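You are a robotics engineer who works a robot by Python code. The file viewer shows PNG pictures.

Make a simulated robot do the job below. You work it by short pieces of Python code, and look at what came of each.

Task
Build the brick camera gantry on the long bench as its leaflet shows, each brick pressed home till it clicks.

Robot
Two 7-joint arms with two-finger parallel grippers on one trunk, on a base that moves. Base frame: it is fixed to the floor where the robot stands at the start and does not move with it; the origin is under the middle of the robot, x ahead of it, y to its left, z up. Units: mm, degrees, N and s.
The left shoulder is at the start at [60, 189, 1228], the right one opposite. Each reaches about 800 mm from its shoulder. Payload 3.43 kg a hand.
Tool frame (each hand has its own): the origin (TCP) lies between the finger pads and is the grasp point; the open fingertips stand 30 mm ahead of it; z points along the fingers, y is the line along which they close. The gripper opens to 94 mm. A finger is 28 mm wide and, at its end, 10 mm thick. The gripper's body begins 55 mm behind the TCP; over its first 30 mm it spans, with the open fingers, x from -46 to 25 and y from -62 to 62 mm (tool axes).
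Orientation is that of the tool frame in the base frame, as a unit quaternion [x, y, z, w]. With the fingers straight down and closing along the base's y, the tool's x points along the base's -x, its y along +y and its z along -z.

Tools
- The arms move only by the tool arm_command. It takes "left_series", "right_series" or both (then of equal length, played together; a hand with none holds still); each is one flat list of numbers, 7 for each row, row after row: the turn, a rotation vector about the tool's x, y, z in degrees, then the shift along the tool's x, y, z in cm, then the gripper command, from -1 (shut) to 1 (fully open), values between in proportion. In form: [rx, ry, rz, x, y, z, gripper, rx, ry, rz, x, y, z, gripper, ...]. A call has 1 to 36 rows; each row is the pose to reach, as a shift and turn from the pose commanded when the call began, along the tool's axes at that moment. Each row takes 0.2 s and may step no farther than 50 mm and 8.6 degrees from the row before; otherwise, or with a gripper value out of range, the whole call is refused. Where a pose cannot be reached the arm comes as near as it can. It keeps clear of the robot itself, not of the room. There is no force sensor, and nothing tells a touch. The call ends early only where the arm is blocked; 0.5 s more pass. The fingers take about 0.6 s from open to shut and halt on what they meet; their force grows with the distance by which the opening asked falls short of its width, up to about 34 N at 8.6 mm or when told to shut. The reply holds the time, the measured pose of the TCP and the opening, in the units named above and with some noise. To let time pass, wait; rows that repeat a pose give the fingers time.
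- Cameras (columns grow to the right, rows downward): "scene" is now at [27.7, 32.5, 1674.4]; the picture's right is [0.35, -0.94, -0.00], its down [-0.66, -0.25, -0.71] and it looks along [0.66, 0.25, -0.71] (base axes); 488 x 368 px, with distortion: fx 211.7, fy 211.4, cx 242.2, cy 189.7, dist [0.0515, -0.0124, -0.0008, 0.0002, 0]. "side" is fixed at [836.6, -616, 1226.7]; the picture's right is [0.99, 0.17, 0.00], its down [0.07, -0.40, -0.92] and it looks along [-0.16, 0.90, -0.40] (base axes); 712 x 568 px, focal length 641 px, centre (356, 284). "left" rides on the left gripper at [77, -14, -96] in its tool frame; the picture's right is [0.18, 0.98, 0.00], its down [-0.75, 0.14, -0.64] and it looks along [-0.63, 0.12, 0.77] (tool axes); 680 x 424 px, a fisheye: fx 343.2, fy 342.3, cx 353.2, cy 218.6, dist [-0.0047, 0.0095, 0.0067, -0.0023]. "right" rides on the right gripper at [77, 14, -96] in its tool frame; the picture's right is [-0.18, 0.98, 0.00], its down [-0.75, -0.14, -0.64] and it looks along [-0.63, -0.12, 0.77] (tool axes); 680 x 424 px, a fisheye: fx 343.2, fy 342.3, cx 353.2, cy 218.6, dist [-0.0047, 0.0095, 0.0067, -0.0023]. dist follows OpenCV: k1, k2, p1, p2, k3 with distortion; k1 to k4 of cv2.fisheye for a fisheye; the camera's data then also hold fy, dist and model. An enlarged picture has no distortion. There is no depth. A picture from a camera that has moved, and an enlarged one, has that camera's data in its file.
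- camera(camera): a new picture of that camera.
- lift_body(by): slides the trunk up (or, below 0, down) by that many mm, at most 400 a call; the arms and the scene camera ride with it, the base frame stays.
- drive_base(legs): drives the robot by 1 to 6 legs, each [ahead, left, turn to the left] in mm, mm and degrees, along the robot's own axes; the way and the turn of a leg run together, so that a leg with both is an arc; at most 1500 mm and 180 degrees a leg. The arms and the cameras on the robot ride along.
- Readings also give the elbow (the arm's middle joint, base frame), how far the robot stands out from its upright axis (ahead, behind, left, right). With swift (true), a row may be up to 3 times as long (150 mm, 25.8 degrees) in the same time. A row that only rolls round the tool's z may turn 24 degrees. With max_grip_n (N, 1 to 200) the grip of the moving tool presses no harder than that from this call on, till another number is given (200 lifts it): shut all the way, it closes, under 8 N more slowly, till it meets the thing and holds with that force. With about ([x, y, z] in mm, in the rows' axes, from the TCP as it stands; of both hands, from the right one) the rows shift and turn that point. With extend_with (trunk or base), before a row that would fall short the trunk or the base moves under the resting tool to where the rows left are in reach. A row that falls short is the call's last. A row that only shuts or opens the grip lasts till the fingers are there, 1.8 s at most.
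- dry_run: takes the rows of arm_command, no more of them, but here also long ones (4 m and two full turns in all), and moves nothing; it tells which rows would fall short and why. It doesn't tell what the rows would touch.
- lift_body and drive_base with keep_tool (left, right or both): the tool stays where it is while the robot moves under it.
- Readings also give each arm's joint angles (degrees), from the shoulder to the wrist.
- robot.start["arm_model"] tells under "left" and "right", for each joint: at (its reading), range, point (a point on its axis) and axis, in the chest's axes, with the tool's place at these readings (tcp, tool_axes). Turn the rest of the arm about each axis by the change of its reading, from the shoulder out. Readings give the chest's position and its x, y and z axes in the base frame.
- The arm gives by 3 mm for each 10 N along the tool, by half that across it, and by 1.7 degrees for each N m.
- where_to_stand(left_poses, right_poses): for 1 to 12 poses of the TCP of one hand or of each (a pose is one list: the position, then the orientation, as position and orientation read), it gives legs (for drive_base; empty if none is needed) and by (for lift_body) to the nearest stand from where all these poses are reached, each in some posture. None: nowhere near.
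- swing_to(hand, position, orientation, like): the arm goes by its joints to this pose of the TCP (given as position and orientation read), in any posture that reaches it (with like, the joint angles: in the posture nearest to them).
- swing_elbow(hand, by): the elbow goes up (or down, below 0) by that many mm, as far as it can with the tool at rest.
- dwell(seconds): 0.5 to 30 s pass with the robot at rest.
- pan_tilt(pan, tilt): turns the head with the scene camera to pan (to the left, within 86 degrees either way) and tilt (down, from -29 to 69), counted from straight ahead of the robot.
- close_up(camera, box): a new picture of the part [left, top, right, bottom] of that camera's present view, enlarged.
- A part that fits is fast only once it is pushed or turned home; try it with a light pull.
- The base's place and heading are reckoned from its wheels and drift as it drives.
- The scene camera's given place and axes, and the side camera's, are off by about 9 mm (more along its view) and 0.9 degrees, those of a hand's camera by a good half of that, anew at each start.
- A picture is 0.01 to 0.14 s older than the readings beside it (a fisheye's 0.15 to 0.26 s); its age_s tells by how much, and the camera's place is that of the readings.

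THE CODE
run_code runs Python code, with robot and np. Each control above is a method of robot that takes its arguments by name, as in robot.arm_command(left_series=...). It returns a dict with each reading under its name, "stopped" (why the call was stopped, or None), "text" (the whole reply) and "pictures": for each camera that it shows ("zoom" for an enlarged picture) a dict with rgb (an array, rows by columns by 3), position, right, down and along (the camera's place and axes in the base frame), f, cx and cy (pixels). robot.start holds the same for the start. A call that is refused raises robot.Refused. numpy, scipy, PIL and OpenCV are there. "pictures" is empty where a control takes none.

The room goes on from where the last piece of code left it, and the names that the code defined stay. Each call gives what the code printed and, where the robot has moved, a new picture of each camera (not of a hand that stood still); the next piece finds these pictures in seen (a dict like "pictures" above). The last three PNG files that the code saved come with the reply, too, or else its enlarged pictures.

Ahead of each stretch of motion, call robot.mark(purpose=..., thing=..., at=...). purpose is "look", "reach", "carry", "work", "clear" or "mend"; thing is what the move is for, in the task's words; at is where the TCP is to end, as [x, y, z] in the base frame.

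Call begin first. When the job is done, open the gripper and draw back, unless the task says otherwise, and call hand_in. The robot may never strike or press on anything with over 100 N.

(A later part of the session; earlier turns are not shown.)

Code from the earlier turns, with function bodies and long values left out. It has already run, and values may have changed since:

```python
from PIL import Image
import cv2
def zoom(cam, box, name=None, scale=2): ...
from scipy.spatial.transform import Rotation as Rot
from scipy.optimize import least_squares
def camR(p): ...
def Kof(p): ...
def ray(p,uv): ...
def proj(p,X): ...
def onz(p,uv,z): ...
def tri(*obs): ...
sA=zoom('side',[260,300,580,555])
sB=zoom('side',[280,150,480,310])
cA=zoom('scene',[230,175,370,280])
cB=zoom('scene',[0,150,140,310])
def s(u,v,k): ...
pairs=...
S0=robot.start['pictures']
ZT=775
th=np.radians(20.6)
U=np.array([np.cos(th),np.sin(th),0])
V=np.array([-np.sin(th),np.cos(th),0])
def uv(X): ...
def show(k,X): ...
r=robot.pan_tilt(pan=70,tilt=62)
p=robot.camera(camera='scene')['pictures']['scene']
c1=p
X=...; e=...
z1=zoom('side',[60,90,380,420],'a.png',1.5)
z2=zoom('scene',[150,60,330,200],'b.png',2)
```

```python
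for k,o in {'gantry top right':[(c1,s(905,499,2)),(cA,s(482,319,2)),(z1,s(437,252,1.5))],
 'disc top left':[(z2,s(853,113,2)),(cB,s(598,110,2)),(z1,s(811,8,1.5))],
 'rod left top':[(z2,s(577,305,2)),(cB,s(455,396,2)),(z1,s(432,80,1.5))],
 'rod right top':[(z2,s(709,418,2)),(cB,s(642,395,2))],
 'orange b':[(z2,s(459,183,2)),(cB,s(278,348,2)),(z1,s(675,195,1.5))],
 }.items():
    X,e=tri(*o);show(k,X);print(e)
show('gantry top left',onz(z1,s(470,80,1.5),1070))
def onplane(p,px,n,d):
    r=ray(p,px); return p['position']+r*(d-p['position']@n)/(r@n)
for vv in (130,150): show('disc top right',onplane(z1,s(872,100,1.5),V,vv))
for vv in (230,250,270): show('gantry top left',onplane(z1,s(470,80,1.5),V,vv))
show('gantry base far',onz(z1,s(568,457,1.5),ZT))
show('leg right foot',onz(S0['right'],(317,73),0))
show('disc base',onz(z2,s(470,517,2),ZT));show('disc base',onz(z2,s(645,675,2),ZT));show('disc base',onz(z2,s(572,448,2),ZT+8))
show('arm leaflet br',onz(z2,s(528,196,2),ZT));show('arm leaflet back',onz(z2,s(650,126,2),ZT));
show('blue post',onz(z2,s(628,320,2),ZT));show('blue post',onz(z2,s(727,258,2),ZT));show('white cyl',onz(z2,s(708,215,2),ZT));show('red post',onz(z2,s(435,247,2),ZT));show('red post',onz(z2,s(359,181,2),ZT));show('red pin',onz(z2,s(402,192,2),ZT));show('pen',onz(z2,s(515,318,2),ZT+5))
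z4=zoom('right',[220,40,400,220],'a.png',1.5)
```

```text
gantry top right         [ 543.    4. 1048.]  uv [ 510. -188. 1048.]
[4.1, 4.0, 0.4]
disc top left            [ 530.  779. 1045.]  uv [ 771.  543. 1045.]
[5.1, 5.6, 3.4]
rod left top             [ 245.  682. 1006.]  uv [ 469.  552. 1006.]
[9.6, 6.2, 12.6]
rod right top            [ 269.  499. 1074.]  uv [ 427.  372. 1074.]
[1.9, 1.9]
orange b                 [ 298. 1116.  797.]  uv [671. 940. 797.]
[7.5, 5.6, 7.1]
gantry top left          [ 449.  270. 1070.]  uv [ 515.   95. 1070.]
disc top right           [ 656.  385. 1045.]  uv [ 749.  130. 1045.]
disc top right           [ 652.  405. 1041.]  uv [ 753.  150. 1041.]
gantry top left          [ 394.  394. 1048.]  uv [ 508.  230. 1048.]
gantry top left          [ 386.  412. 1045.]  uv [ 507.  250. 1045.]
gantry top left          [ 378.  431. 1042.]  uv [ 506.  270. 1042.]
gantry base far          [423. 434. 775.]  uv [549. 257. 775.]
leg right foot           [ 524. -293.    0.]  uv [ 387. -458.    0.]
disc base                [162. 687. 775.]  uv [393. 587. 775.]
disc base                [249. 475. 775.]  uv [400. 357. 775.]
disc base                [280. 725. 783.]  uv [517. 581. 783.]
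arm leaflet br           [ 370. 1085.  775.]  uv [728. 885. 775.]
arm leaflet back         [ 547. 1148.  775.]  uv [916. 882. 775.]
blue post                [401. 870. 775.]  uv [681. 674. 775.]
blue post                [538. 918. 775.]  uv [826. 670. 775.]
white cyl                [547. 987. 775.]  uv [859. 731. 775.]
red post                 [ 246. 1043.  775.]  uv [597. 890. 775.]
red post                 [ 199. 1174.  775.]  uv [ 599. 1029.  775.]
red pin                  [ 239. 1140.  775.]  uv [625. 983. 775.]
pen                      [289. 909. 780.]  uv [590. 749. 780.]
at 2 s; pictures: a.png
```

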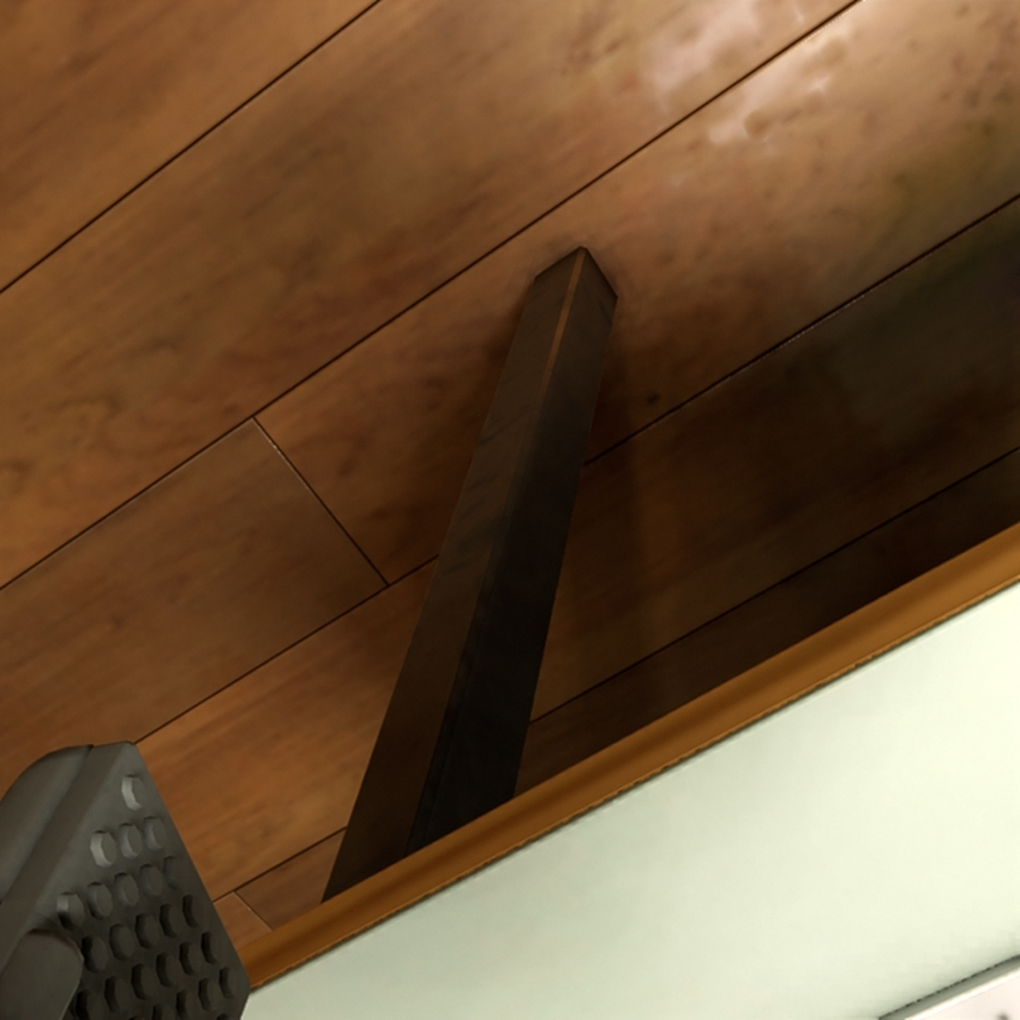

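```python
import pickle, time
from scipy.spatial.transform import Slerp
ST={}
def upd(r):
    for k,v in r.items():
        if k not in ('pictures','text'): ST[k]=v
    return r
upd(r)
def meas(h): return np.array(ST[h+'_position'],float), Rot.from_quat(ST[h+'_orientation'])
def Ryaw(deg): return Rot.from_euler('z',deg,degrees=True)*Rot.from_matrix(np.diag([-1.,1,-1]))
def yawof(R): y=R.as_matrix()[:,1]; return np.degrees(np.arctan2(-y[0],y[1]))
CMD={}; GRIP={'left':94.,'right':94.}
def sync(*hs):
    for h in hs or ('left','right'): CMD[h]=meas(h)
sync()
def gval(w): return float(np.clip(w/47.-1,-1,1))
def plan(h,wps,vmax=42.,wmax=7.8,blend=40.,n=None,ease=True):
    """wps: list of (pos,Rot|None,width|None). returns list of (pos,Rot,width)"""
    P=[CMD[h][0]];R=[CMD[h][1]];G=[GRIP[h]]
    for w in wps:
        P.append(np.array(w[0],float));R.append(w[1] if len(w)>1 and w[1] is not None else R[-1]);G.append(w[2] if len(w)>2 and w[2] is not None else G[-1])
    m=len(P); sl=Slerp(np.arange(m),Rot.concatenate(R)); P=np.array(P)
    t=np.linspace(0,m-1,200*(m-1)+1); X=np.array([np.interp(t,np.arange(m),P[:,i]) for i in range(3)]).T
    for i in range(1,m-1):
        la=np.linalg.norm(P[i]-P[i-1]);lb=np.linalg.norm(P[i+1]-P[i])
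        if min(la,lb)<1e-6: continue
        b=min(blend,.5*la,.5*lb); ta=i-b/la; tb=i+b/lb
        A=P[i]+(P[i-1]-P[i])*b/la;B=P[i]+(P[i+1]-P[i])*b/lb
        k=(t>ta)&(t<tb); q=np.where(t[k]<i,.5*(t[k]-ta)/(i-ta),.5+.5*(t[k]-i)/(tb-i))[:,None]
        X[k]=(1-q)**2*A+2*q*(1-q)*P[i]+q**2*B
    Q=sl(t); ds=np.maximum(np.linalg.norm(np.diff(X,axis=0),axis=1)/vmax,np.degrees((Q[:-1].inv()*Q[1:]).magnitude())/wmax)+1e-7
    S=np.r_[0,np.cumsum(ds)]
    def prof(N):
        w=np.ones(N)
        if ease and N>=4:
            w[0]=.45;w[-1]=.3;w[-2]=.65
            if N>=6:w[1]=.8
        return w
    N=1
    while prof(N).sum()<S[-1]:N+=1
    if n: N=max(N,n)
    w=prof(N); tt=np.interp(np.cumsum(w)/w.sum()*S[-1],S,t); tt[-1]=m-1
    return [(np.array([np.interp(x,t,X[:,i]) for i in range(3)]),sl(x),float(np.interp(x,np.arange(m),G))) for x in tt]
def rows(h,path):
    p0,R0=CMD[h];o=[]
    for p,R,g in path: o+=list((R0.inv()*R).as_rotvec(degrees=True))+list(R0.inv().apply(p-p0)/10)+[gval(g)]
    return [float(x) for x in o]
def brief(h):
    p,R=meas(h); e=(R*CMD[h][1].inv()).as_rotvec(degrees=True)
    print(h,'pos',p,'yaw %.2f'%yawof(R),'w',ST[h+'_width'],'| meas-cmd',p-CMD[h][0],'rot',e,'| q',ST[h+'_joint angles'],'chest z',ST['chest position'][2],'t',ST['time'])
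def run(quiet=False,**kw):
    paths={h:kw.pop(h) for h in ('left','right') if h in kw}
    N=max(len(p) for p in paths.values())
    paths={h:p+[p[-1]]*(N-len(p)) for h,p in paths.items()}
    for i in range(0,N,36):
        a={h+'_series':rows(h,p[i:i+36]) for h,p in paths.items()}
        r=upd(robot.arm_command(**a,**kw))
        for h,p in paths.items():
            e=p[i:i+36][-1];CMD[h]=(e[0].copy(),e[1]);GRIP[h]=e[2]
        if r['stopped']: print('STOPPED',r['stopped']);print(r['text']);break
    if not quiet:
        for h in paths: brief(h)
    return r
def dry(**paths):
    r=robot.dry_run(**{h+'_series':rows(h,p[:36]) for h,p in paths.items()});print(r['text']);return r
robot.mark(purpose='reach',thing='bricks on the long bench',at=[526,264,1104])
r=upd(robot.lift_body(by=130)); sync(); print(r['text'])
robot.mark(purpose='reach',thing='bricks on the long bench',at=[400,190,1150])
pl=plan('left',[((490,245,1140),),((400,190,1150),Ryaw(0))])
r=run(left=pl); print(r['text'])
```

```text
time: 3.7
left_position: [526.5, 264.8, 1102.8]
left_orientation: [0.0, 1.0, -0.001, 0.0]
left_width: 94.0
left_joint angles: [9.2, 53.7, 4.4, 85.2, 0.0, 36.7, -9.2]
left_elbow: [337.7, 232.9, 1509.1]
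right_position: [323.1, -134.3, 1125.9]
right_orientation: [-0.001, 1.0, -0.001, -0.002]
right_width: 94.2
right_joint angles: [-11.5, 17.3, 29.4, 123.6, -0.1, 9.7, 11.7]
right_elbow: [242.8, -150.4, 1591.6]
trunk travel left (down, up): [-930.0, 60.0]
robot x, y, heading: [-0.8, 0.5, -0.0]
stands out: [575.0, 230.0, 326.0, 266.0]
chest position: [3.6, 0.9, 1357.7]
chest axes: [[1.0, 0.0, -0.0022], [0.0, 1.0, -0.0005], [0.0022, 0.0005, 1.0]]
head pan, tilt: [70.0, 61.9]
left pos [ 397.6  188.9 1153.4] yaw -0.00 w 94.0 | meas-cmd [-2.4 -1.1  3.4] rot [-0.11  0.    0.  ] | q [0.0, 27.2, 13.4, 117.5, 0.0, 22.0, 0.0] chest z 1358.2 t 6.0
time: 6.0
left_position: [397.6, 188.9, 1153.4]
left_orientation: [0.0, 1.0, -0.001, 0.0]
left_width: 94.0
left_joint angles: [0.0, 27.2, 13.4, 117.5, 0.0, 22.0, 0.0]
left_elbow: [263.3, 188.4, 1597.4]
right_position: [322.6, -134.2, 1126.3]
right_orientation: [-0.001, 1.0, 0.0, -0.001]
right_width: 94.2
right_joint angles: [-11.6, 17.4, 29.4, 123.5, -0.1, 9.8, 11.6]
right_elbow: [242.2, -151.0, 1592.7]
left joints allow a turn about the tool's z of: [170.0, -170.0]
trunk travel left (down, up): [-930.0, 60.0]
robot x, y, heading: [-0.8, 0.5, -0.0]
stands out: [443.0, 230.0, 255.0, 266.0]
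chest position: [2.6, 0.6, 1358.2]
chest axes: [[1.0, 0.0, -0.0014], [0.0, 1.0, -0.0002], [0.0014, 0.0002, 1.0]]
head pan, tilt: [70.0, 61.9]
at 6 s; pictures: scene, right, left, side
```

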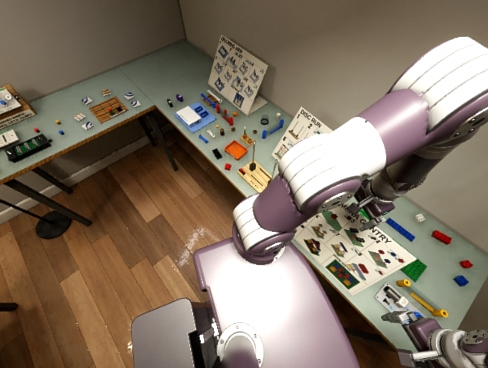

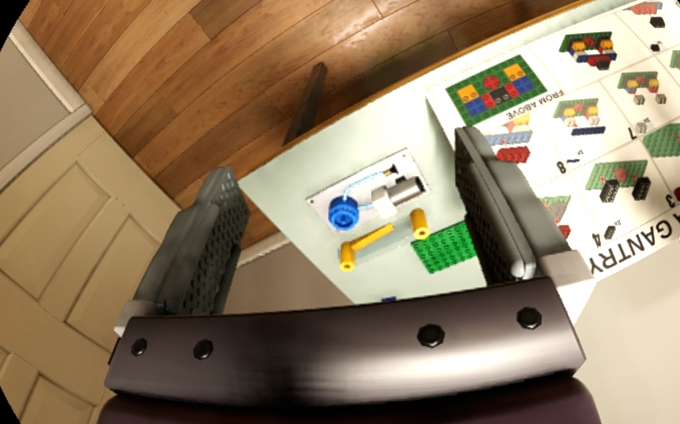

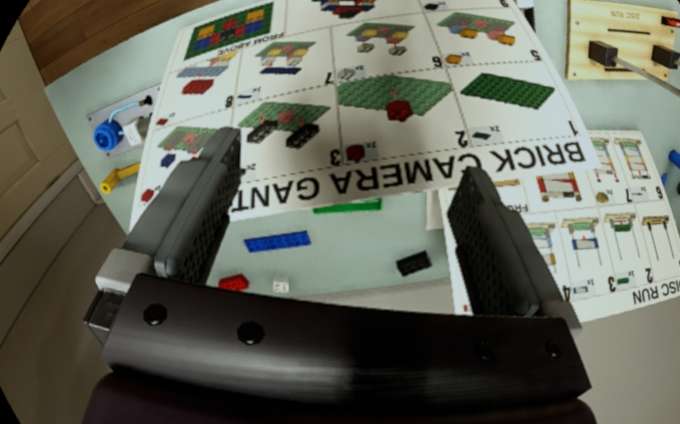

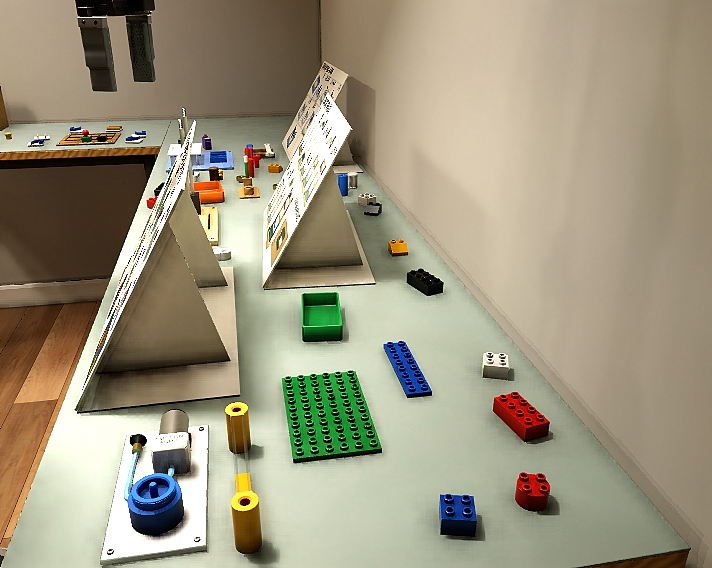

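```python
def zsave(cam,box,name,scale=1.,rot=False):
    p=zoom(cam,box); im=Image.fromarray(p['rgb'])
    if rot: im=im.rotate(180)
    if scale!=1: im=im.resize((int(im.width*scale),int(im.height*scale)),Image.LANCZOS)
    im.save(name); return p
zl=zsave('left',[380,0,590,170],'a.png',1.2,True)
zr=zsave('right',[430,0,680,150],'b.png',1.2,True)
zc=zoom('scene',[190,150,420,368],'c.png',2)
r=robot.camera(camera='left');print(r.keys(), r['text'], r['pictures']['left']['position'], seen['left']['position'])
print(zl['rgb'].shape,{a:b for a,b in zl.items() if a!='rgb'})
```

```text
dict_keys(['stopped', 'text', 'taken', 'pictures']) taken [ 321.4  175.2 1252.8] [ 321.4  175.2 1252.8]
(680, 680, 3) {'position': array([ 321.4,  175.2, 1252.8]), 'right': array([-0.19,  0.98,  0.  ]), 'down': array([0.75, 0.14, 0.64]), 'along': array([ 0.63,  0.12, -0.77]), 'f': 743.9, 'cx': -58.7, 'cy': 735.0, 'age_s': 0.232}
at 6 s; pictures: a.png, b.png, c.png
```

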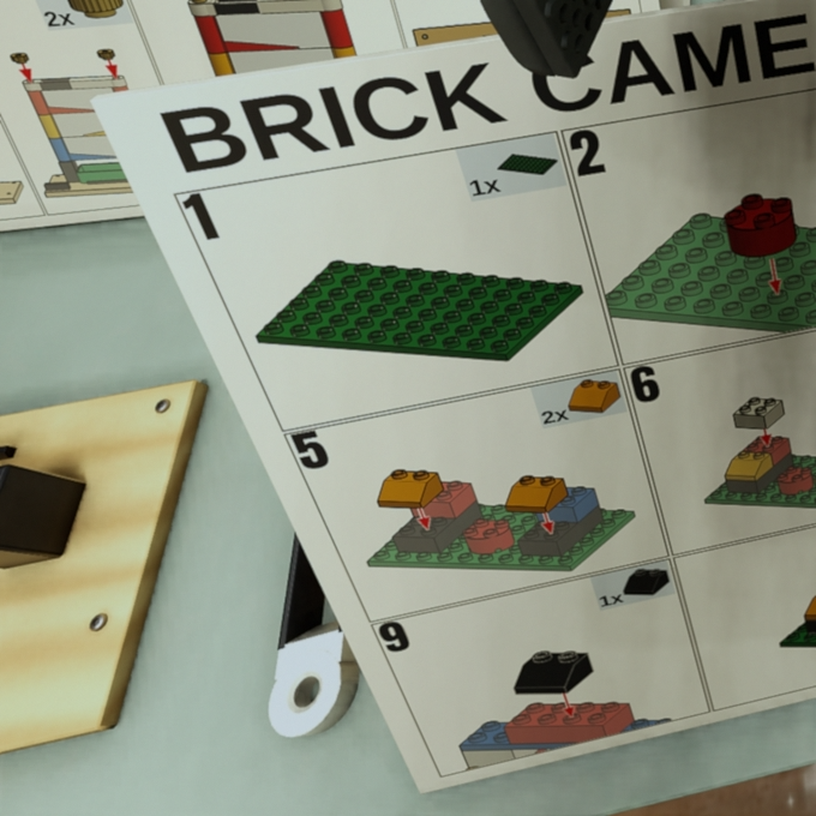

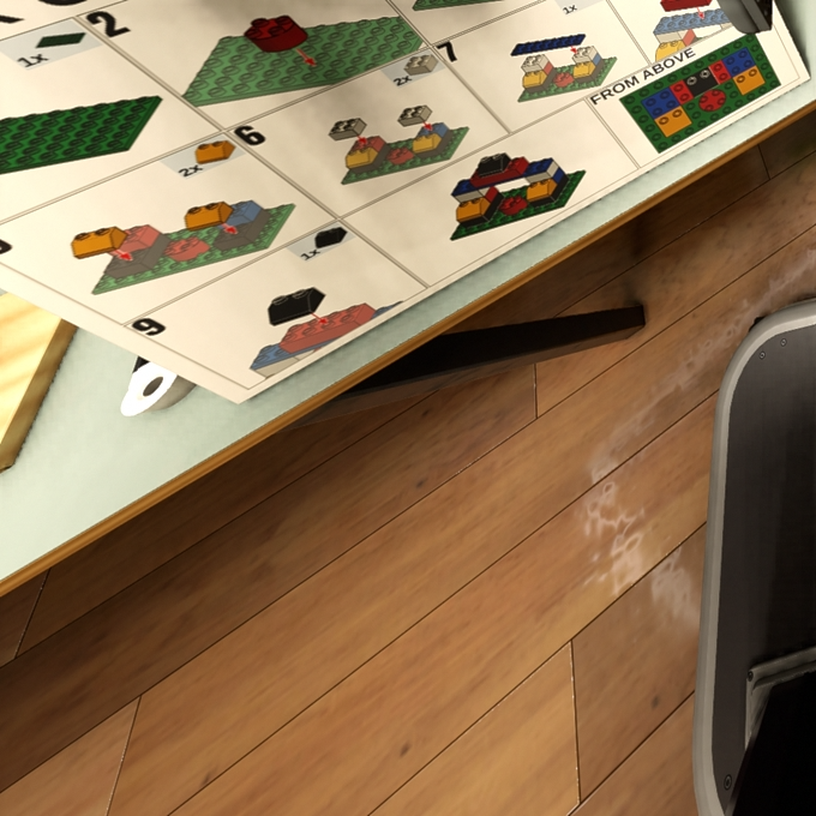

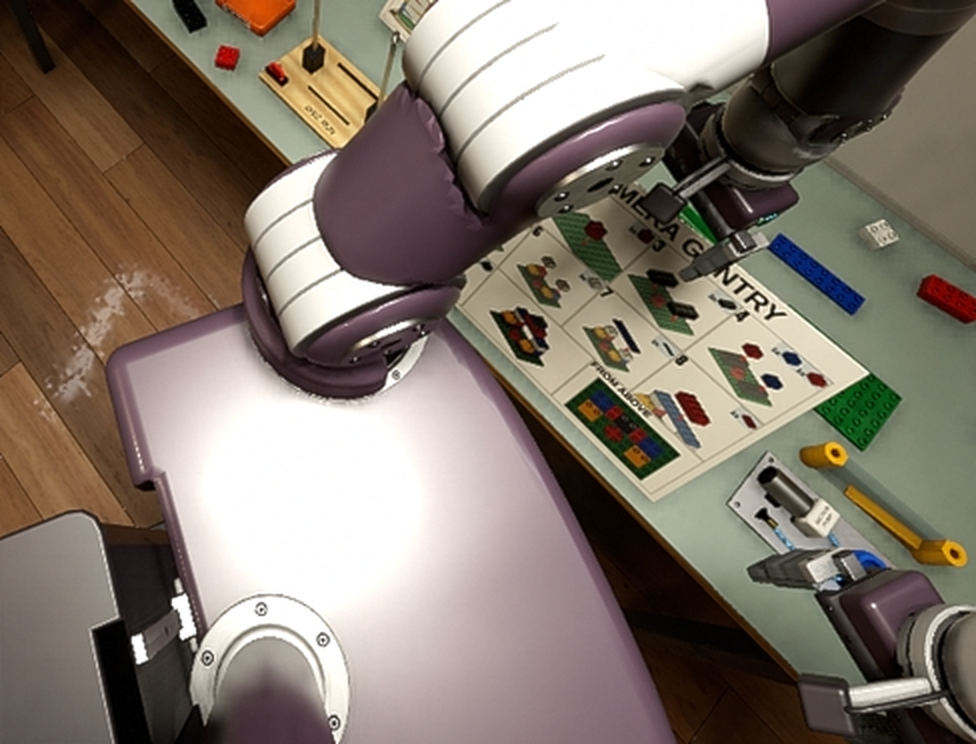

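```python
def unrot(p,u,v,k): 
    a,b=s(u,v,k); H,W=p['rgb'].shape[:2]; return (W-1-a,H-1-b)
for px in [(645,328),(641,304)]: show('mid leg foot',onz(zr,unrot(zr,*px,1.2),0))
for z in (150,250,350):
    for px in [(815,300),(750,330),(718,400),(695,780)]: show('base z%d'%z,onz(zr,unrot(zr,*px,1.2),z))
for px in [(0,590),(400,348),(815,105)]: show('edge',onz(zr,unrot(zr,*px,1.2),ZT))
for vv in (230,260,290): show('leg up',onplane(zr,unrot(zr,300,425,1.2),V,vv))
za=zsave('right',[200,-40,480,160],'a.png',1.2,True) if False else None
zb=zsave('right',[380,0,680,60],'a.png',1.2,True)
zb2=zsave('right',[0,0,400,200],'b.png',1.2,True)
zb3=zsave('left',[380,0,680,200],'c.png',1.2,True)
```

```text
mid leg foot             [243. 422.   0.]  uv [376. 310.   0.]
mid leg foot             [283. 438.   0.]  uv [419. 310.   0.]
base z150                [224.  49. 150.]  uv [227. -33. 150.]
base z150                [206. 168. 150.]  uv [251.  84. 150.]
base z150                [129. 217. 150.]  uv [197. 158. 150.]
base z150                [-183.  217.  150.]  uv [-95. 267. 150.]
base z250                [226.  33. 250.]  uv [224. -48. 250.]
base z250                [209. 141. 250.]  uv [245.  58. 250.]
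base z250                [140. 185. 250.]  uv [196. 124. 250.]
base z250                [-143.  185.  250.]  uv [-69. 224. 250.]
base z350                [228.  18. 350.]  uv [220. -64. 350.]
base z350                [213. 114. 350.]  uv [240.  31. 350.]
base z350                [151. 154. 350.]  uv [196.  91. 350.]
base z350                [-103.  154.  350.]  uv [-43. 180. 350.]
edge                     [199. 431. 775.]  uv [338. 333. 775.]
edge                     [268. 255. 775.]  uv [340. 145. 775.]
edge                     [382. -58. 775.]  uv [ 337. -189.  775.]
leg up                   [238. 335. 739.]  uv [341. 230. 739.]
leg up                   [238. 367. 706.]  uv [352. 260. 706.]
leg up                   [237. 399. 672.]  uv [362. 290. 672.]
at 6 s; pictures: a.png, b.png, c.png
```

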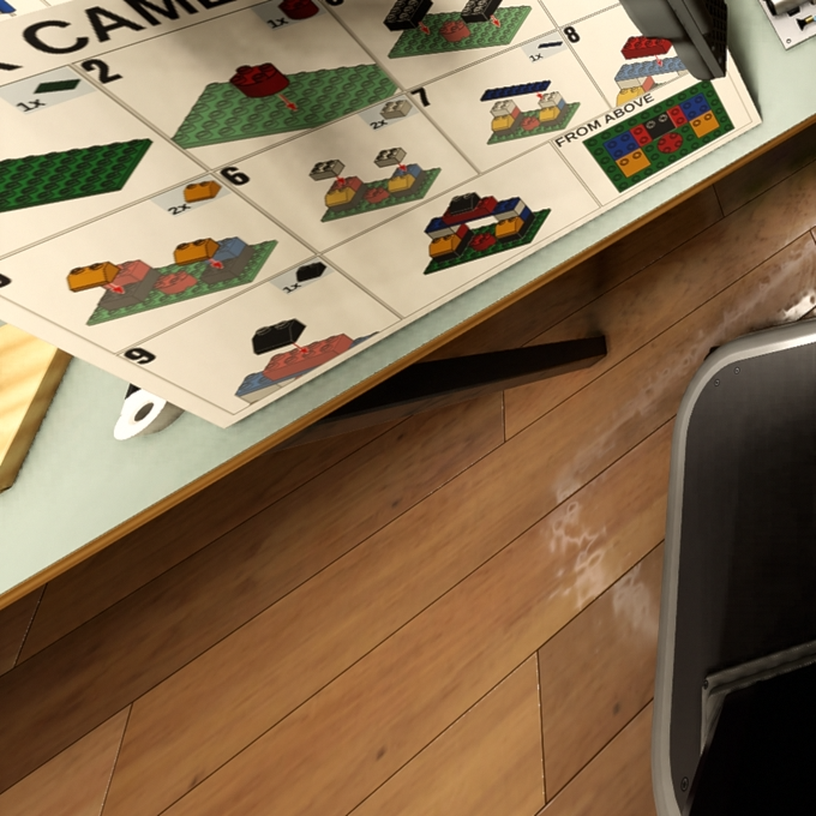

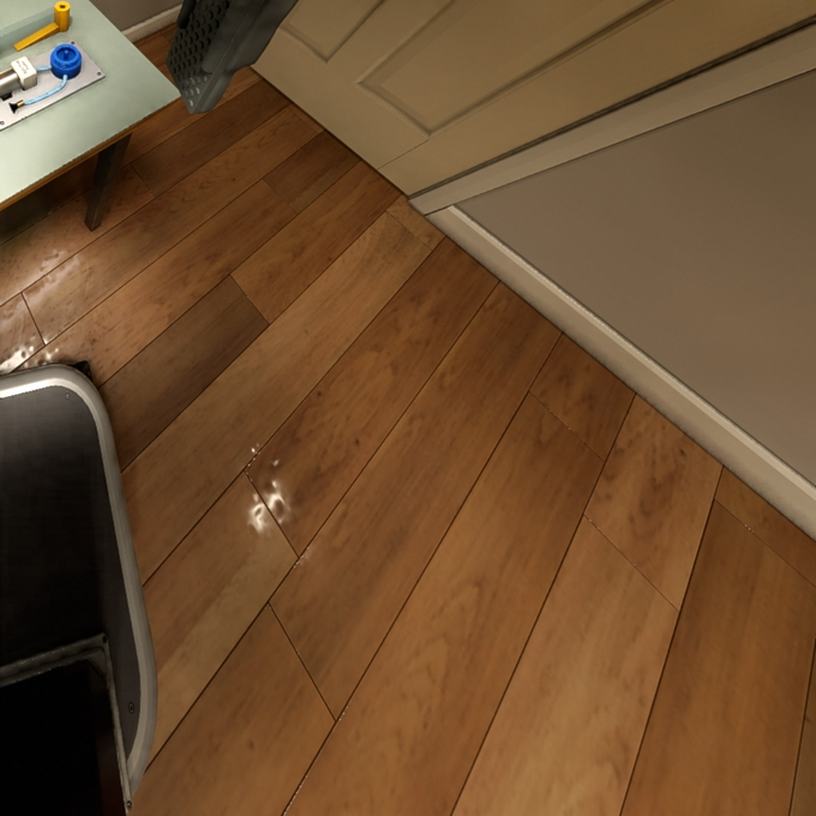

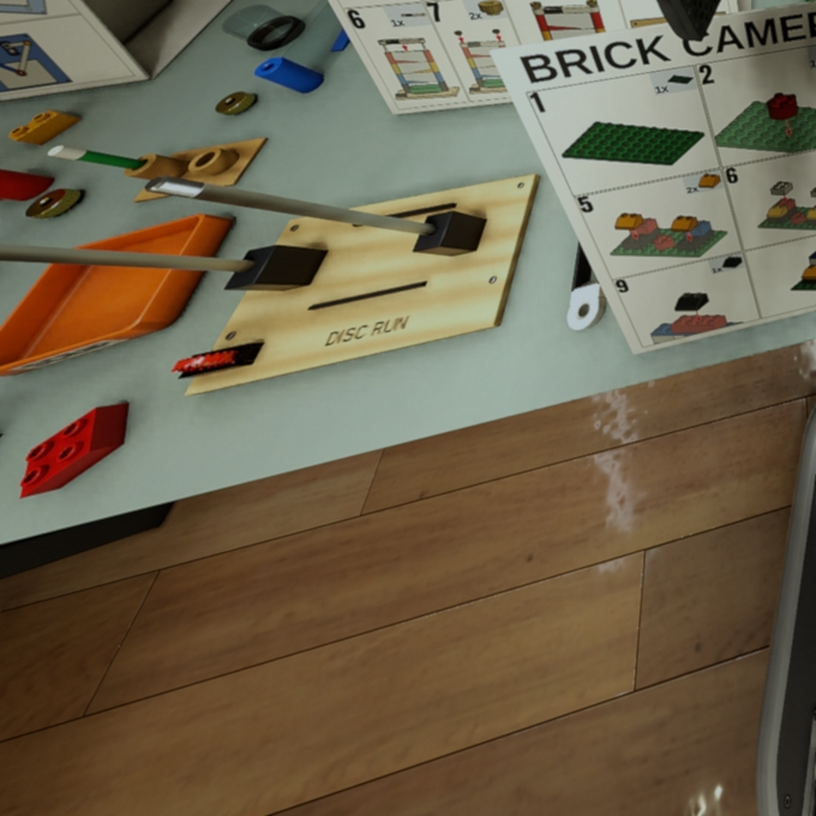

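```python
for px in [(162,526),(172,504)]: show('leg3 foot',onz(zb3,unrot(zb3,*px,1.2),0))
for px in [(87,226),(98,230)]: show('leg1 foot',onz(zb2,unrot(zb2,*px,1.2),0))
for z in (100,150,200,250):
    print(z,[onz(zb2,unrot(zb2,*px,1.2),z).round(0) for px in [(5,375),(88,368),(108,420),(157,700),(130,795)]],onz(zb3,unrot(zb3,760,770,1.2),z).round(0),onz(zr,unrot(zr,695,780,1.2),z).round(0))
for px in [(180,98),(0,207)]: show('bench corner/edge',onz(zb2,unrot(zb2,*px,1.2),ZT))
for px in [(0,545),(800,343)]: show('bench edge',onz(zb3,unrot(zb3,*px,1.2),ZT))
show('wall right',onz(zb2,unrot(zb2,500,283,1.2),0))
X,e=tri((zb3,unrot(zb3,150,186,1.2)),(z2,s(709,418,2)),(cB,s(642,395,2)));show('rod top',X);print(e)
show('leg c1',onz(z2,s(120,545,2),0));show('leg c1',onz(z2,s(136,537,2),0))
```

```text
leg3 foot                [-243. 1390.    0.]  uv [ 262. 1387.    0.]
leg3 foot                [-219. 1404.    0.]  uv [ 289. 1391.    0.]
leg1 foot                [ 530. -278.    0.]  uv [ 399. -446.    0.]
leg1 foot                [ 512. -309.    0.]  uv [ 371. -470.    0.]
100 [array([225.,   4., 100.]), array([ 201., -192.,  100.]), array([ 109., -214.,  100.]), array([-217., -204.,  100.]), array([-280., -137.,  100.])] [-202.  188.  100.] [-203.  232.  100.]
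150 [array([226.,  -2., 150.]), array([ 203., -189.,  150.]), array([ 115., -210.,  150.]), array([-196., -200.,  150.]), array([-256., -136.,  150.])] [-179.  187.  150.] [-183.  217.  150.]
200 [array([227.,  -7., 200.]), array([ 205., -185.,  200.]), array([ 121., -206.,  200.]), array([-176., -197.,  200.]), array([-233., -135.,  200.])] [-157.  187.  200.] [-163.  201.  200.]
250 [array([228., -13., 250.]), array([ 207., -182.,  250.]), array([ 127., -202.,  250.]), array([-155., -193.,  250.]), array([-209., -135.,  250.])] [-134.  186.  250.] [-143.  185.  250.]
bench corner/edge        [ 498. -358.  775.]  uv [ 340. -511.  775.]
bench corner/edge        [391. -80. 775.]  uv [ 338. -212.  775.]
bench edge               [ 78. 743. 775.]  uv [335. 668. 775.]
bench edge               [288. 202. 775.]  uv [341.  88. 775.]
wall right               [  156. -1430.     0.]  uv [ -357. -1393.     0.]
rod top                  [ 297.  544. 1018.]  uv [ 470.  404. 1018.]
[4.6, 4.3, 4.9]
leg c1                   [-263. 1390.    0.]  uv [ 243. 1394.    0.]
leg c1                   [-233. 1398.    0.]  uv [ 274. 1390.    0.]
at 6 s; pictures: none, as the robot has not moved
```

```python
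def pose2():
    x,y,h=ST['robot x, y, heading']; return np.array([x,y,0.]),h
def leg_to(P,hd,P0=None,h0=None):
    if P0 is None: P0,h0=pose2()
    d=np.array(P)-P0; t=np.radians(hd-h0)
    a=Rot.from_euler('z',-(np.radians(h0)+t/2)).apply([d[0],d[1],0])/np.sinc(t/2/np.pi)
    return [float(a[0]),float(a[1]),float(hd-h0)]
def B(u,v,z=0.): return U*u+V*v+np.array([0,0,z])
L=leg_to(B(230,-90),20.6);print(L)
robot.mark(purpose='reach',thing='red round brick',at=list(B(553,-224,1126)))
r=upd(robot.drive_base(legs=[L])); sync(); print(r['text'])
show('robot',pose2()[0])
r=upd(robot.pan_tilt(pan=0,tilt=60)); sync()
```

```text
[244.39770074148083, -48.319966296170605, 20.6]
time: 8.4
left_position: [549.9, 310.6, 1153.8]
left_orientation: [-0.179, 0.984, 0.0, 0.0]
left_width: 94.0
left_joint angles: [0.0, 27.1, 13.4, 117.5, 0.1, 22.1, -0.1]
left_elbow: [423.2, 263.2, 1596.5]
right_position: [595.1, -18.9, 1125.9]
right_orientation: [-0.179, 0.984, -0.001, -0.002]
right_width: 94.2
right_joint angles: [-11.6, 17.3, 29.4, 123.6, -0.1, 9.7, 11.7]
right_elbow: [526.4, -61.2, 1592.1]
trunk travel left (down, up): [-930.0, 60.0]
robot x, y, heading: [242.2, -4.5, 20.5]
stands out: [444.0, 259.0, 255.0, 266.0]
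chest position: [247.7, -5.3, 1358.2]
chest axes: [[0.9362, 0.3516, -0.0021], [-0.3516, 0.9362, -0.0002], [0.0019, 0.0009, 1.0]]
head pan, tilt: [70.0, 61.9]
robot                    [242.  -4.   0.]  uv [225. -89.   0.]
at 10 s; pictures: scene, right, left, side
```

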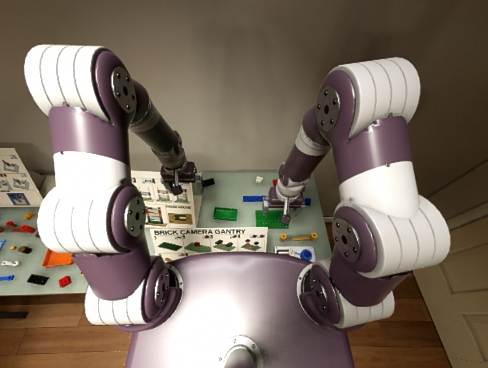

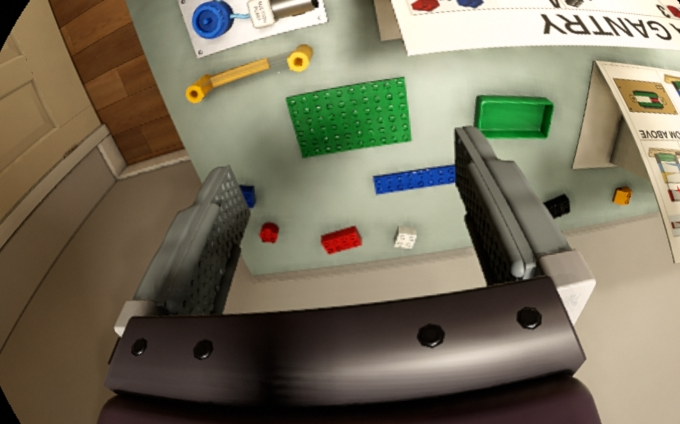

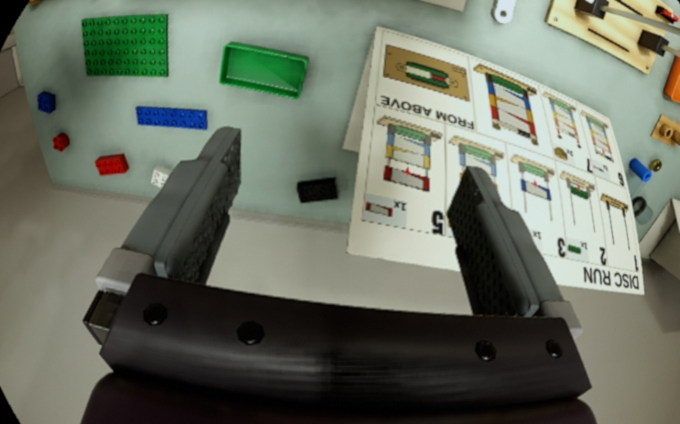

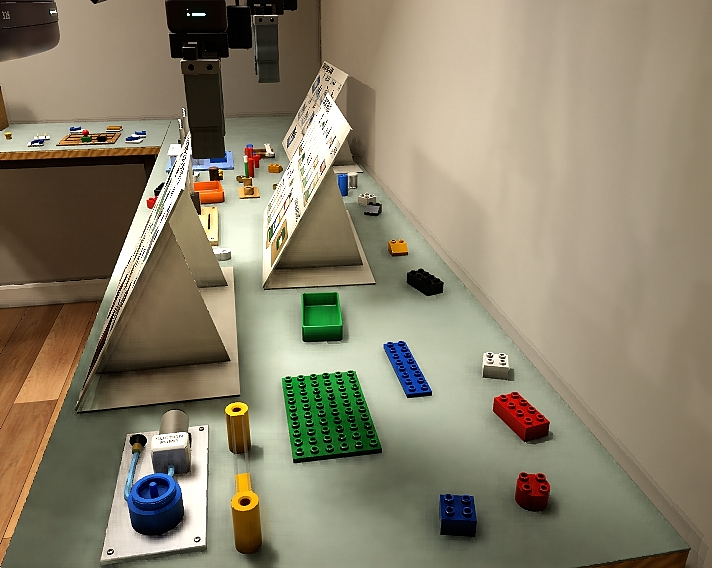

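```python
zs=zoom('side',[0,0,200,160],'a.png',1.2)
for vv in (-280,-200,-90,50): show('platform bottom',onplane(seen['side'],(2,58),V,vv))
for vv in (-200,-90,50): show('platform nose',onplane(seen['side'],(59,40),V,vv))
def look(h,X,rad,name=None):
    """enlarged picture of hand camera h round point X (base), radius rad mm; carries the tool pose"""
    p0=robot.camera(camera=h)['pictures'][h]
    c=proj(p0,X)[0]; d=np.linalg.norm(np.array(X)-p0['position']); k=p0['f']*rad/d
    H,W=p0['rgb'].shape[:2]
    box=[max(0,c[0]-k),max(0,c[1]-k),min(W,c[0]+k),min(H,c[1]+k)]
    p=zoom(h,[float(round(b)) for b in box],name,1); p['cam']=h
    if h in('left','right'): p['tool']=meas(h)
    return p
rp1=look('right',B(651,-236,780),110,'b.png')
rr1=look('right',B(800,-420,790),80)
lp1=look('left',B(651,-236,780),110,'c.png')
for p in (rp1,lp1): print({a:b for a,b in p.items() if a!='rgb'})
print(repr(rp1['right']),np.array2string(rp1['along'],precision=6), np.array2string(np.array(ST['right_orientation']),precision=6))
```

```text
platform bottom          [ 462. -126. 1185.]  uv [ 388. -280. 1185.]
platform bottom          [ 411.  -59. 1180.]  uv [ 364. -200. 1180.]
platform bottom          [ 341.   32. 1172.]  uv [ 331.  -90. 1172.]
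platform bottom          [ 253.  148. 1162.]  uv [ 289.   50. 1162.]
platform nose            [ 460.  -41. 1195.]  uv [ 416. -200. 1195.]
platform nose            [ 398.   53. 1189.]  uv [ 391.  -90. 1189.]
platform nose            [ 319.  173. 1183.]  uv [ 360.   50. 1183.]
{'position': array([ 517. ,  -32.9, 1222.8]), 'right': array([-0.17,  0.99, -0.  ]), 'down': array([0.76, 0.13, 0.64]), 'along': array([ 0.63,  0.11, -0.77]), 'f': 1268.3, 'cx': 305.9, 'cy': 778.5, 'age_s': 0.204, 'cam': 'right', 'tool': (array([ 594.6,  -19. , 1126. ]), Rotation.from_matrix(array([[-0.94, -0.35, -0.  ],
                            [-0.35,  0.94, -0.  ],
                            [ 0.  ,  0.  , -1.  ]])))}
{'position': array([ 483.6,  271.7, 1250.5]), 'right': array([-0.52,  0.86,  0.  ]), 'down': array([0.66, 0.4 , 0.64]), 'along': array([ 0.55,  0.33, -0.77]), 'f': 794.8, 'cx': 1091.8, 'cy': 903.2, 'age_s': 0.236, 'cam': 'left', 'tool': (array([ 549.4,  310.5, 1154. ]), Rotation.from_matrix(array([[-0.94, -0.35,  0.  ],
                            [-0.35,  0.94,  0.  ],
                            [-0.  ,  0.  , -1.  ]])))}
array([-0.17,  0.99, -0.  ]) [ 0.6307  0.1099 -0.7683] [-0.179  0.984  0.    -0.001]
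at 10 s; pictures: a.png, b.png, c.png
```

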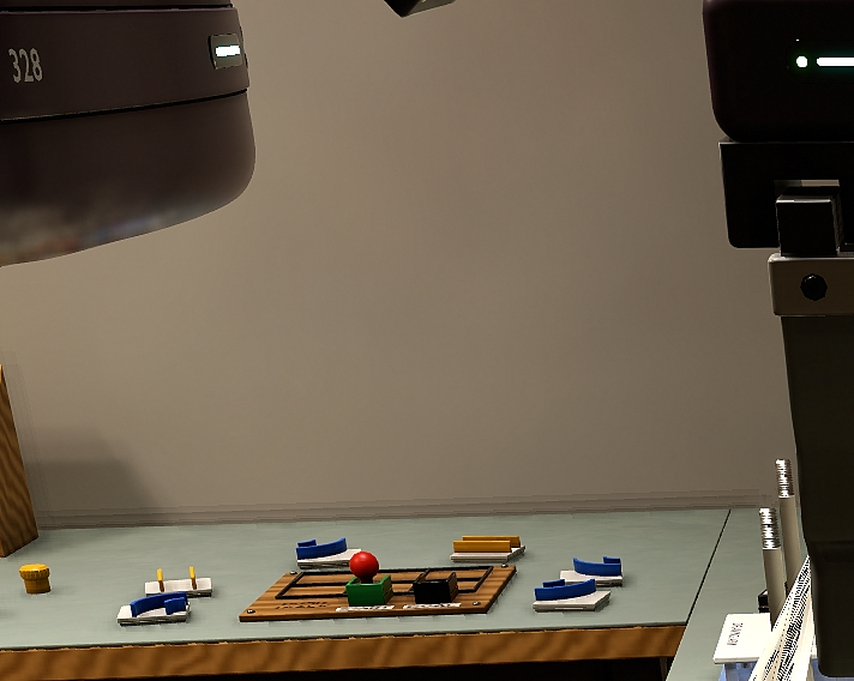

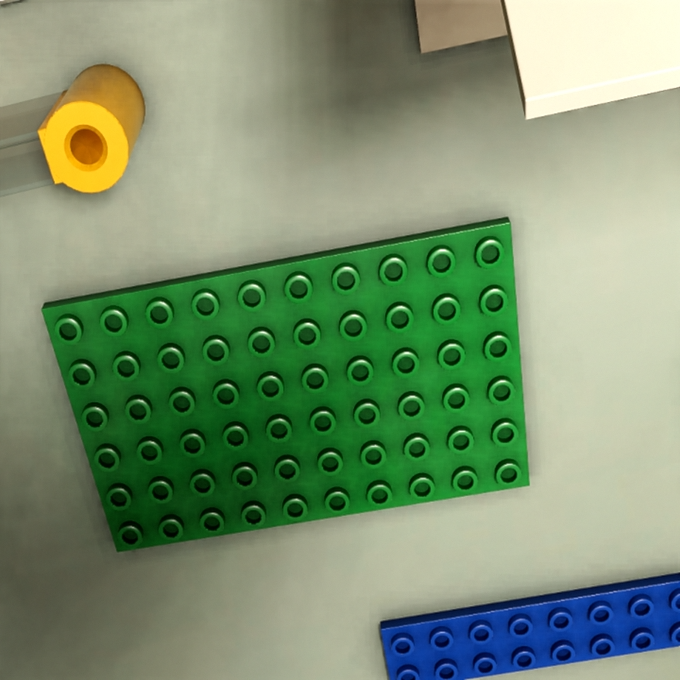

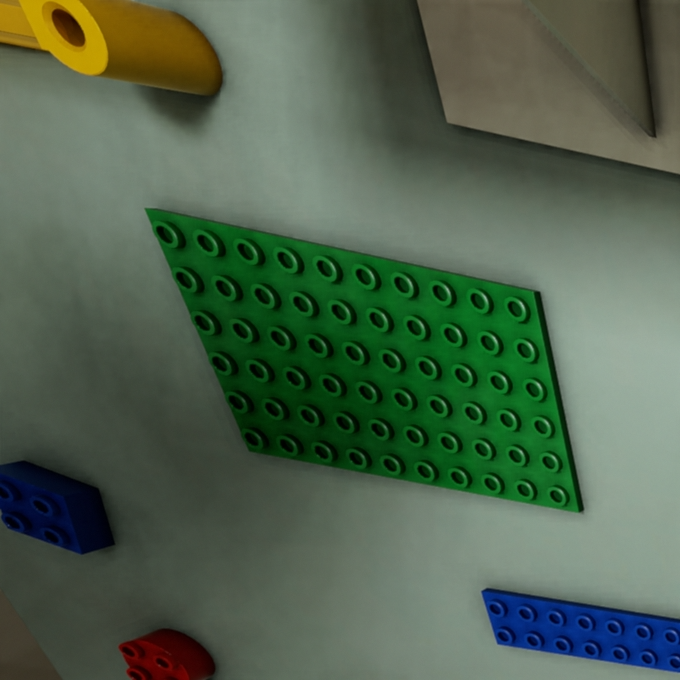

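```python
from scipy.ndimage import gaussian_filter, map_coordinates
DIM=dict(p=16.,H=19.2,sr=4.7,si=2.9,sh=4.5,gap=0.1,plate=4.8,bp=4.8,lip=4.0)
def T(R,t): M=np.eye(4);M[:3,:3]=R.as_matrix() if isinstance(R,Rot) else R;M[:3,3]=t;return M
def Tz(t,yaw): return T(Rot.from_euler('z',yaw,degrees=True),t)
def ap(M,X): return np.array(X,float)@M[:3,:3].T+M[:3,3]
inv=np.linalg.inv
def dT(x): return T(Rot.from_rotvec(x[3:6],degrees=True),x[:3])
def desc(M): e=Rot.from_matrix(M[:3,:3]).as_euler('xyz',degrees=True); return np.r_[M[:3,3],e]
class Part:
    # frame: origin at bottom centre; x has nx studs; slopes fall toward -x
    def __init__(s,kind,nx,ny,h,D=None):
        D=D or DIM; s.kind,s.nx,s.ny,s.h,s.D=kind,nx,ny,h,dict(D); p=D['p']
        s.a,s.b=nx*p/2-D['gap'],ny*p/2-D['gap']
        s.studs=np.array([((i-(nx-1)/2)*p,(j-(ny-1)/2)*p) for i in range(nx) for j in range(ny) if not(kind=='slope' and i==0)])
    def inside(s,X,e=.25):
        D=s.D;x,y,z=X[...,0],X[...,1],X[...,2];p=D['p']
        if s.kind=='round': body=(np.hypot(x,y)<s.a-e)
        else: body=(abs(x)<s.a-e)&(abs(y)<s.b-e)
        foot=(abs(x)<s.a)&(abs(y)<s.b)
        body=body&(z>-e)&(z<s.h-e)
        if s.kind=='slope':
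            body&=z<D['lip']+(x+s.a)*(s.h-D['lip'])/s.a-e; foot&=x>0
        dx=(x+s.nx*p/2)%p-p/2;dy=(y+s.ny*p/2)%p-p/2;r=np.hypot(dx,dy)
        return body|(foot&(r<D['sr']-e)&(r>D['si']+e)&(z>s.h-1)&(z<s.h+D['sh']-e))
    def edges(s,step=1.2,nc=24,which='btio'):
        P=[];Tn=[];K=[];D=s.D;a,b,h=s.a,s.b,s.h
        def line(A,Bb,k):
            A=np.array(A,float);Bb=np.array(Bb,float);L=np.linalg.norm(Bb-A);n=max(3,int(L/step*1.5))
            t=np.linspace(.8/L,1-.8/L,n)[:,None];P.append(A+(Bb-A)*t);Tn.append(np.tile((Bb-A)/L,(n,1)));K.extend([k]*n)
        def circ(c,r,z,n,k):
            t=np.arange(n)*2*np.pi/n+.1;P.append(np.c_[c[0]+r*np.cos(t),c[1]+r*np.sin(t),np.full(n,z)]);Tn.append(np.c_[-np.sin(t),np.cos(t),0*t]);K.extend([k]*n)
        if s.kind=='round': circ((0,0),a,0,120,'b');circ((0,0),a,h,120,'t')
        else:
            prof=[(-a,0),(a,0),(a,h),(-a,h)] if s.kind=='box' else [(-a,0),(a,0),(a,h),(0,h),(-a,D['lip'])]
            for i,(x,z) in enumerate(prof):
                x2,z2=prof[(i+1)%len(prof)]
                line((x,-b,z),(x,b,z),'b' if z==0 else 't')
                for y in(-b,b): line((x,y,z),(x2,y,z2),'b' if z==0 and z2==0 else 't')
        for c in s.studs:
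            circ(c,D['sr'],h+D['sh'],nc,'o');circ(c,D['si'],h+D['sh'],nc*2//3,'i');circ(c,D['sr'],h,nc,'f')
        P=np.vstack(P);Tn=np.vstack(Tn);K=np.array(K);m=np.isin(K,list(which))
        return P[m],Tn[m],K[m]
class Box:
    def __init__(s,lo,hi): s.lo,s.hi=np.array(lo,float),np.array(hi,float)
    def inside(s,X,e=0): return ((X>s.lo)&(X<s.hi)).all(-1)
def mk():
    global PLATE,B22,B24,ROUND,SLOPE,BP
    PLATE=Part('box',6,10,DIM['plate']);B22=Part('box',2,2,DIM['H']);B24=Part('box',2,4,DIM['H']);ROUND=Part('round',2,2,DIM['H']);SLOPE=Part('slope',2,2,DIM['H']);BP=Part('box',2,8,DIM['bp'])
mk()
def camT(p): return T(camR(p),p['position'])
def pin(p,Xc): return np.c_[Xc[:,0]/Xc[:,2]*p['f']+p['cx'],Xc[:,1]/Xc[:,2]*p['f']+p['cy']]
def visible(part,M,P,occ=()):
    # M: part in camera frame; occ: list of (solid, M in camera frame)
    Xc=ap(M,P);d=-Xc/np.linalg.norm(Xc,axis=1)[:,None];ok=np.ones(len(P),bool)
    t=np.r_[np.arange(.3,8,.4),np.arange(8,110,1.5)]
    Y=Xc[:,None]+d[:,None]*t[None,:,None]
    for so,Mo in [(part,M)]+list(occ): ok&=~so.inside(ap(inv(Mo),Y)).any(1)
    return ok
def prep(p,sig=1.2):
    if '_g' not in p:
        im=np.sqrt(p['rgb'].astype(float)+6)*16
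        p['_g']=[gaussian_filter(im[...,c],sig) for c in range(3)]
    return p['_g']
def search(p,M,P,Tn,R):
    g=prep(p);x=pin(p,ap(M,P));t=pin(p,ap(M,P+.05*Tn))-x;t/=np.linalg.norm(t,axis=1)[:,None]+1e-12;n=np.c_[-t[:,1],t[:,0]]
    k=np.arange(-R-1,R+1.01,.5);H,W=g[0].shape;G=0
    for c in range(3):
        v=0
        for o in(-1.5,0,1.5):
            Y=x[:,None]+n[:,None]*k[None,:,None]+t[:,None]*o
            v=v+map_coordinates(g[c],[Y[...,1],Y[...,0]],order=1,mode='nearest')/3
        G=G+(v[:,2:]-v[:,:-2])**2
    G=np.sqrt(G);kk=k[1:-1];pk=np.zeros_like(G);pk[:,1:-1]=G[:,1:-1]*((G[:,1:-1]>=G[:,:-2])&(G[:,1:-1]>=G[:,2:]))
    i=np.clip((pk*np.exp(-.5*(kk/(R*.7))**2)).argmax(1),1,len(kk)-2);j=np.arange(len(P))
    a,b,c=G[j,i-1],G[j,i],G[j,i+1];d=kk[i]+.25*(a-c)/np.minimum(a-2*b+c,-1e-9)
    w=np.clip((pk[j,i]-1.)/5,0,1)*((x[:,0]>3)&(x[:,0]<W-4)&(x[:,1]>3)&(x[:,1]<H-4))
    return x+n*np.clip(d,-R,R)[:,None],n,w
def fit(p,part,M,occ=(),Rs=(2.,1.2,.7,.5),dof=(0,1,2,3,4,5),which='btio',prior=None,quiet=False):
    """M: part in camera frame. Rs in mm. returns M, matches"""
    P0,T0,K0=part.edges(which=which);dof=list(dof);Ms=M.copy()
    for R in Rs:
        v=visible(part,M,P0,occ);P,Tn,K=P0[v],T0[v],K0[v];sc=p['f']/M[2,3]
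        for it in range(2):
            y,n,w=search(p,M,P,Tn,max(2.,R*sc))
            def f(z):
                x=np.zeros(6);x[dof]=z;r=((pin(p,ap(M@dT(x),P))-y)*n).sum(1)*w/sc
                if prior is not None: r=np.r_[r,desc(inv(Ms)@M@dT(x))*np.array(prior)]
                return r
            o=least_squares(f,np.zeros(len(dof)),loss='cauchy',f_scale=max(.12,R*.25));x=np.zeros(6);x[dof]=o.x;M=M@dT(x)
    res=((pin(p,ap(M,P))-y)*n).sum(1)/sc;g=w>.3
    if not quiet: print('  fit n',g.sum(),'of',len(P),'median |res| mm %.3f'%np.median(abs(res[g])),'inl %.2f'%(abs(res[g])<.25).mean())
    return M,dict(p=p,P=P,y=y,n=n,w=w,K=K,sc=sc,res=res)
def draw(p,items,name,occ=(),k=1.5,which='btio',crop=None,gain=1.):
    im=cv2.resize(np.clip(255*(p['rgb']/255.)**(1/gain),0,255).astype(np.uint8),None,fx=k,fy=k,interpolation=cv2.INTER_CUBIC)
    for part,M in items:
        P,_,_=part.edges(which=which);P=P[visible(part,M,P,list(occ)+[(a,b) for a,b in items if b is not M])]
        for x in (pin(p,ap(M,P))+.5)*k-.5: cv2.circle(im,(int(x[0]*16),int(x[1]*16)),12,(255,0,255),-1,cv2.LINE_AA,4)
    if crop: im=im[int(crop[1]*k):int(crop[3]*k),int(crop[0]*k):int(crop[2]*k)]
    Image.fromarray(im).save(name)
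def pnp(p,P,px,M0):
    o=least_squares(lambda x:(pin(p,ap(M0@dT(x),P))-np.array(px)).ravel(),np.zeros(6));return M0@dT(o.x)
Wp=Tz(B(651,-236,775),20.6)
cs=[(-48,-80,4.8),(-48,80,4.8),(48,80,4.8),(48,-80,4.8)]
M=pnp(rp1,cs,[(43,310),(510,224),(529,485),(118,551)],inv(camT(rp1))@Wp)
rp1['M'],rp1['m']=fit(rp1,PLATE,M);print(desc(camT(rp1)@rp1['M']))
M=pnp(lp1,cs,[(146,208),(534,291),(579,511),(249,450)],inv(camT(lp1))@Wp)
lp1['M'],lp1['m']=fit(lp1,PLATE,M);print(desc(camT(lp1)@lp1['M']))
sp=zoom('side',[272,360,392,470])
M=pnp(sp,cs,proj(sp,onz(sA,[s(*q,1.5) for q in [(112,532),(73,263),(319,237),(407,497)]],780)),inv(camT(sp))@Wp)
sp['M'],sp['m']=fit(sp,PLATE,M);print(desc(camT(sp)@sp['M']))
draw(rp1,[(PLATE,rp1['M'])],'a.png',k=2,crop=(20,200,560,570));draw(sp,[(PLATE,sp['M'])],'b.png',k=1.6)
```

```text
fit n 3189 of 3254 median |res| mm 0.122 inl 0.75
[701.45  -4.32 782.72  -0.13   0.07  20.08]
  fit n 3257 of 3358 median |res| mm 0.133 inl 0.72
[705.18   2.29 782.93  -0.3   -0.37  20.59]
  fit n 3162 of 3309 median |res| mm 0.074 inl 0.87
[696.34  -0.3  781.55   0.32   0.02  20.2 ]
at 10 s; pictures: a.png, b.png
```

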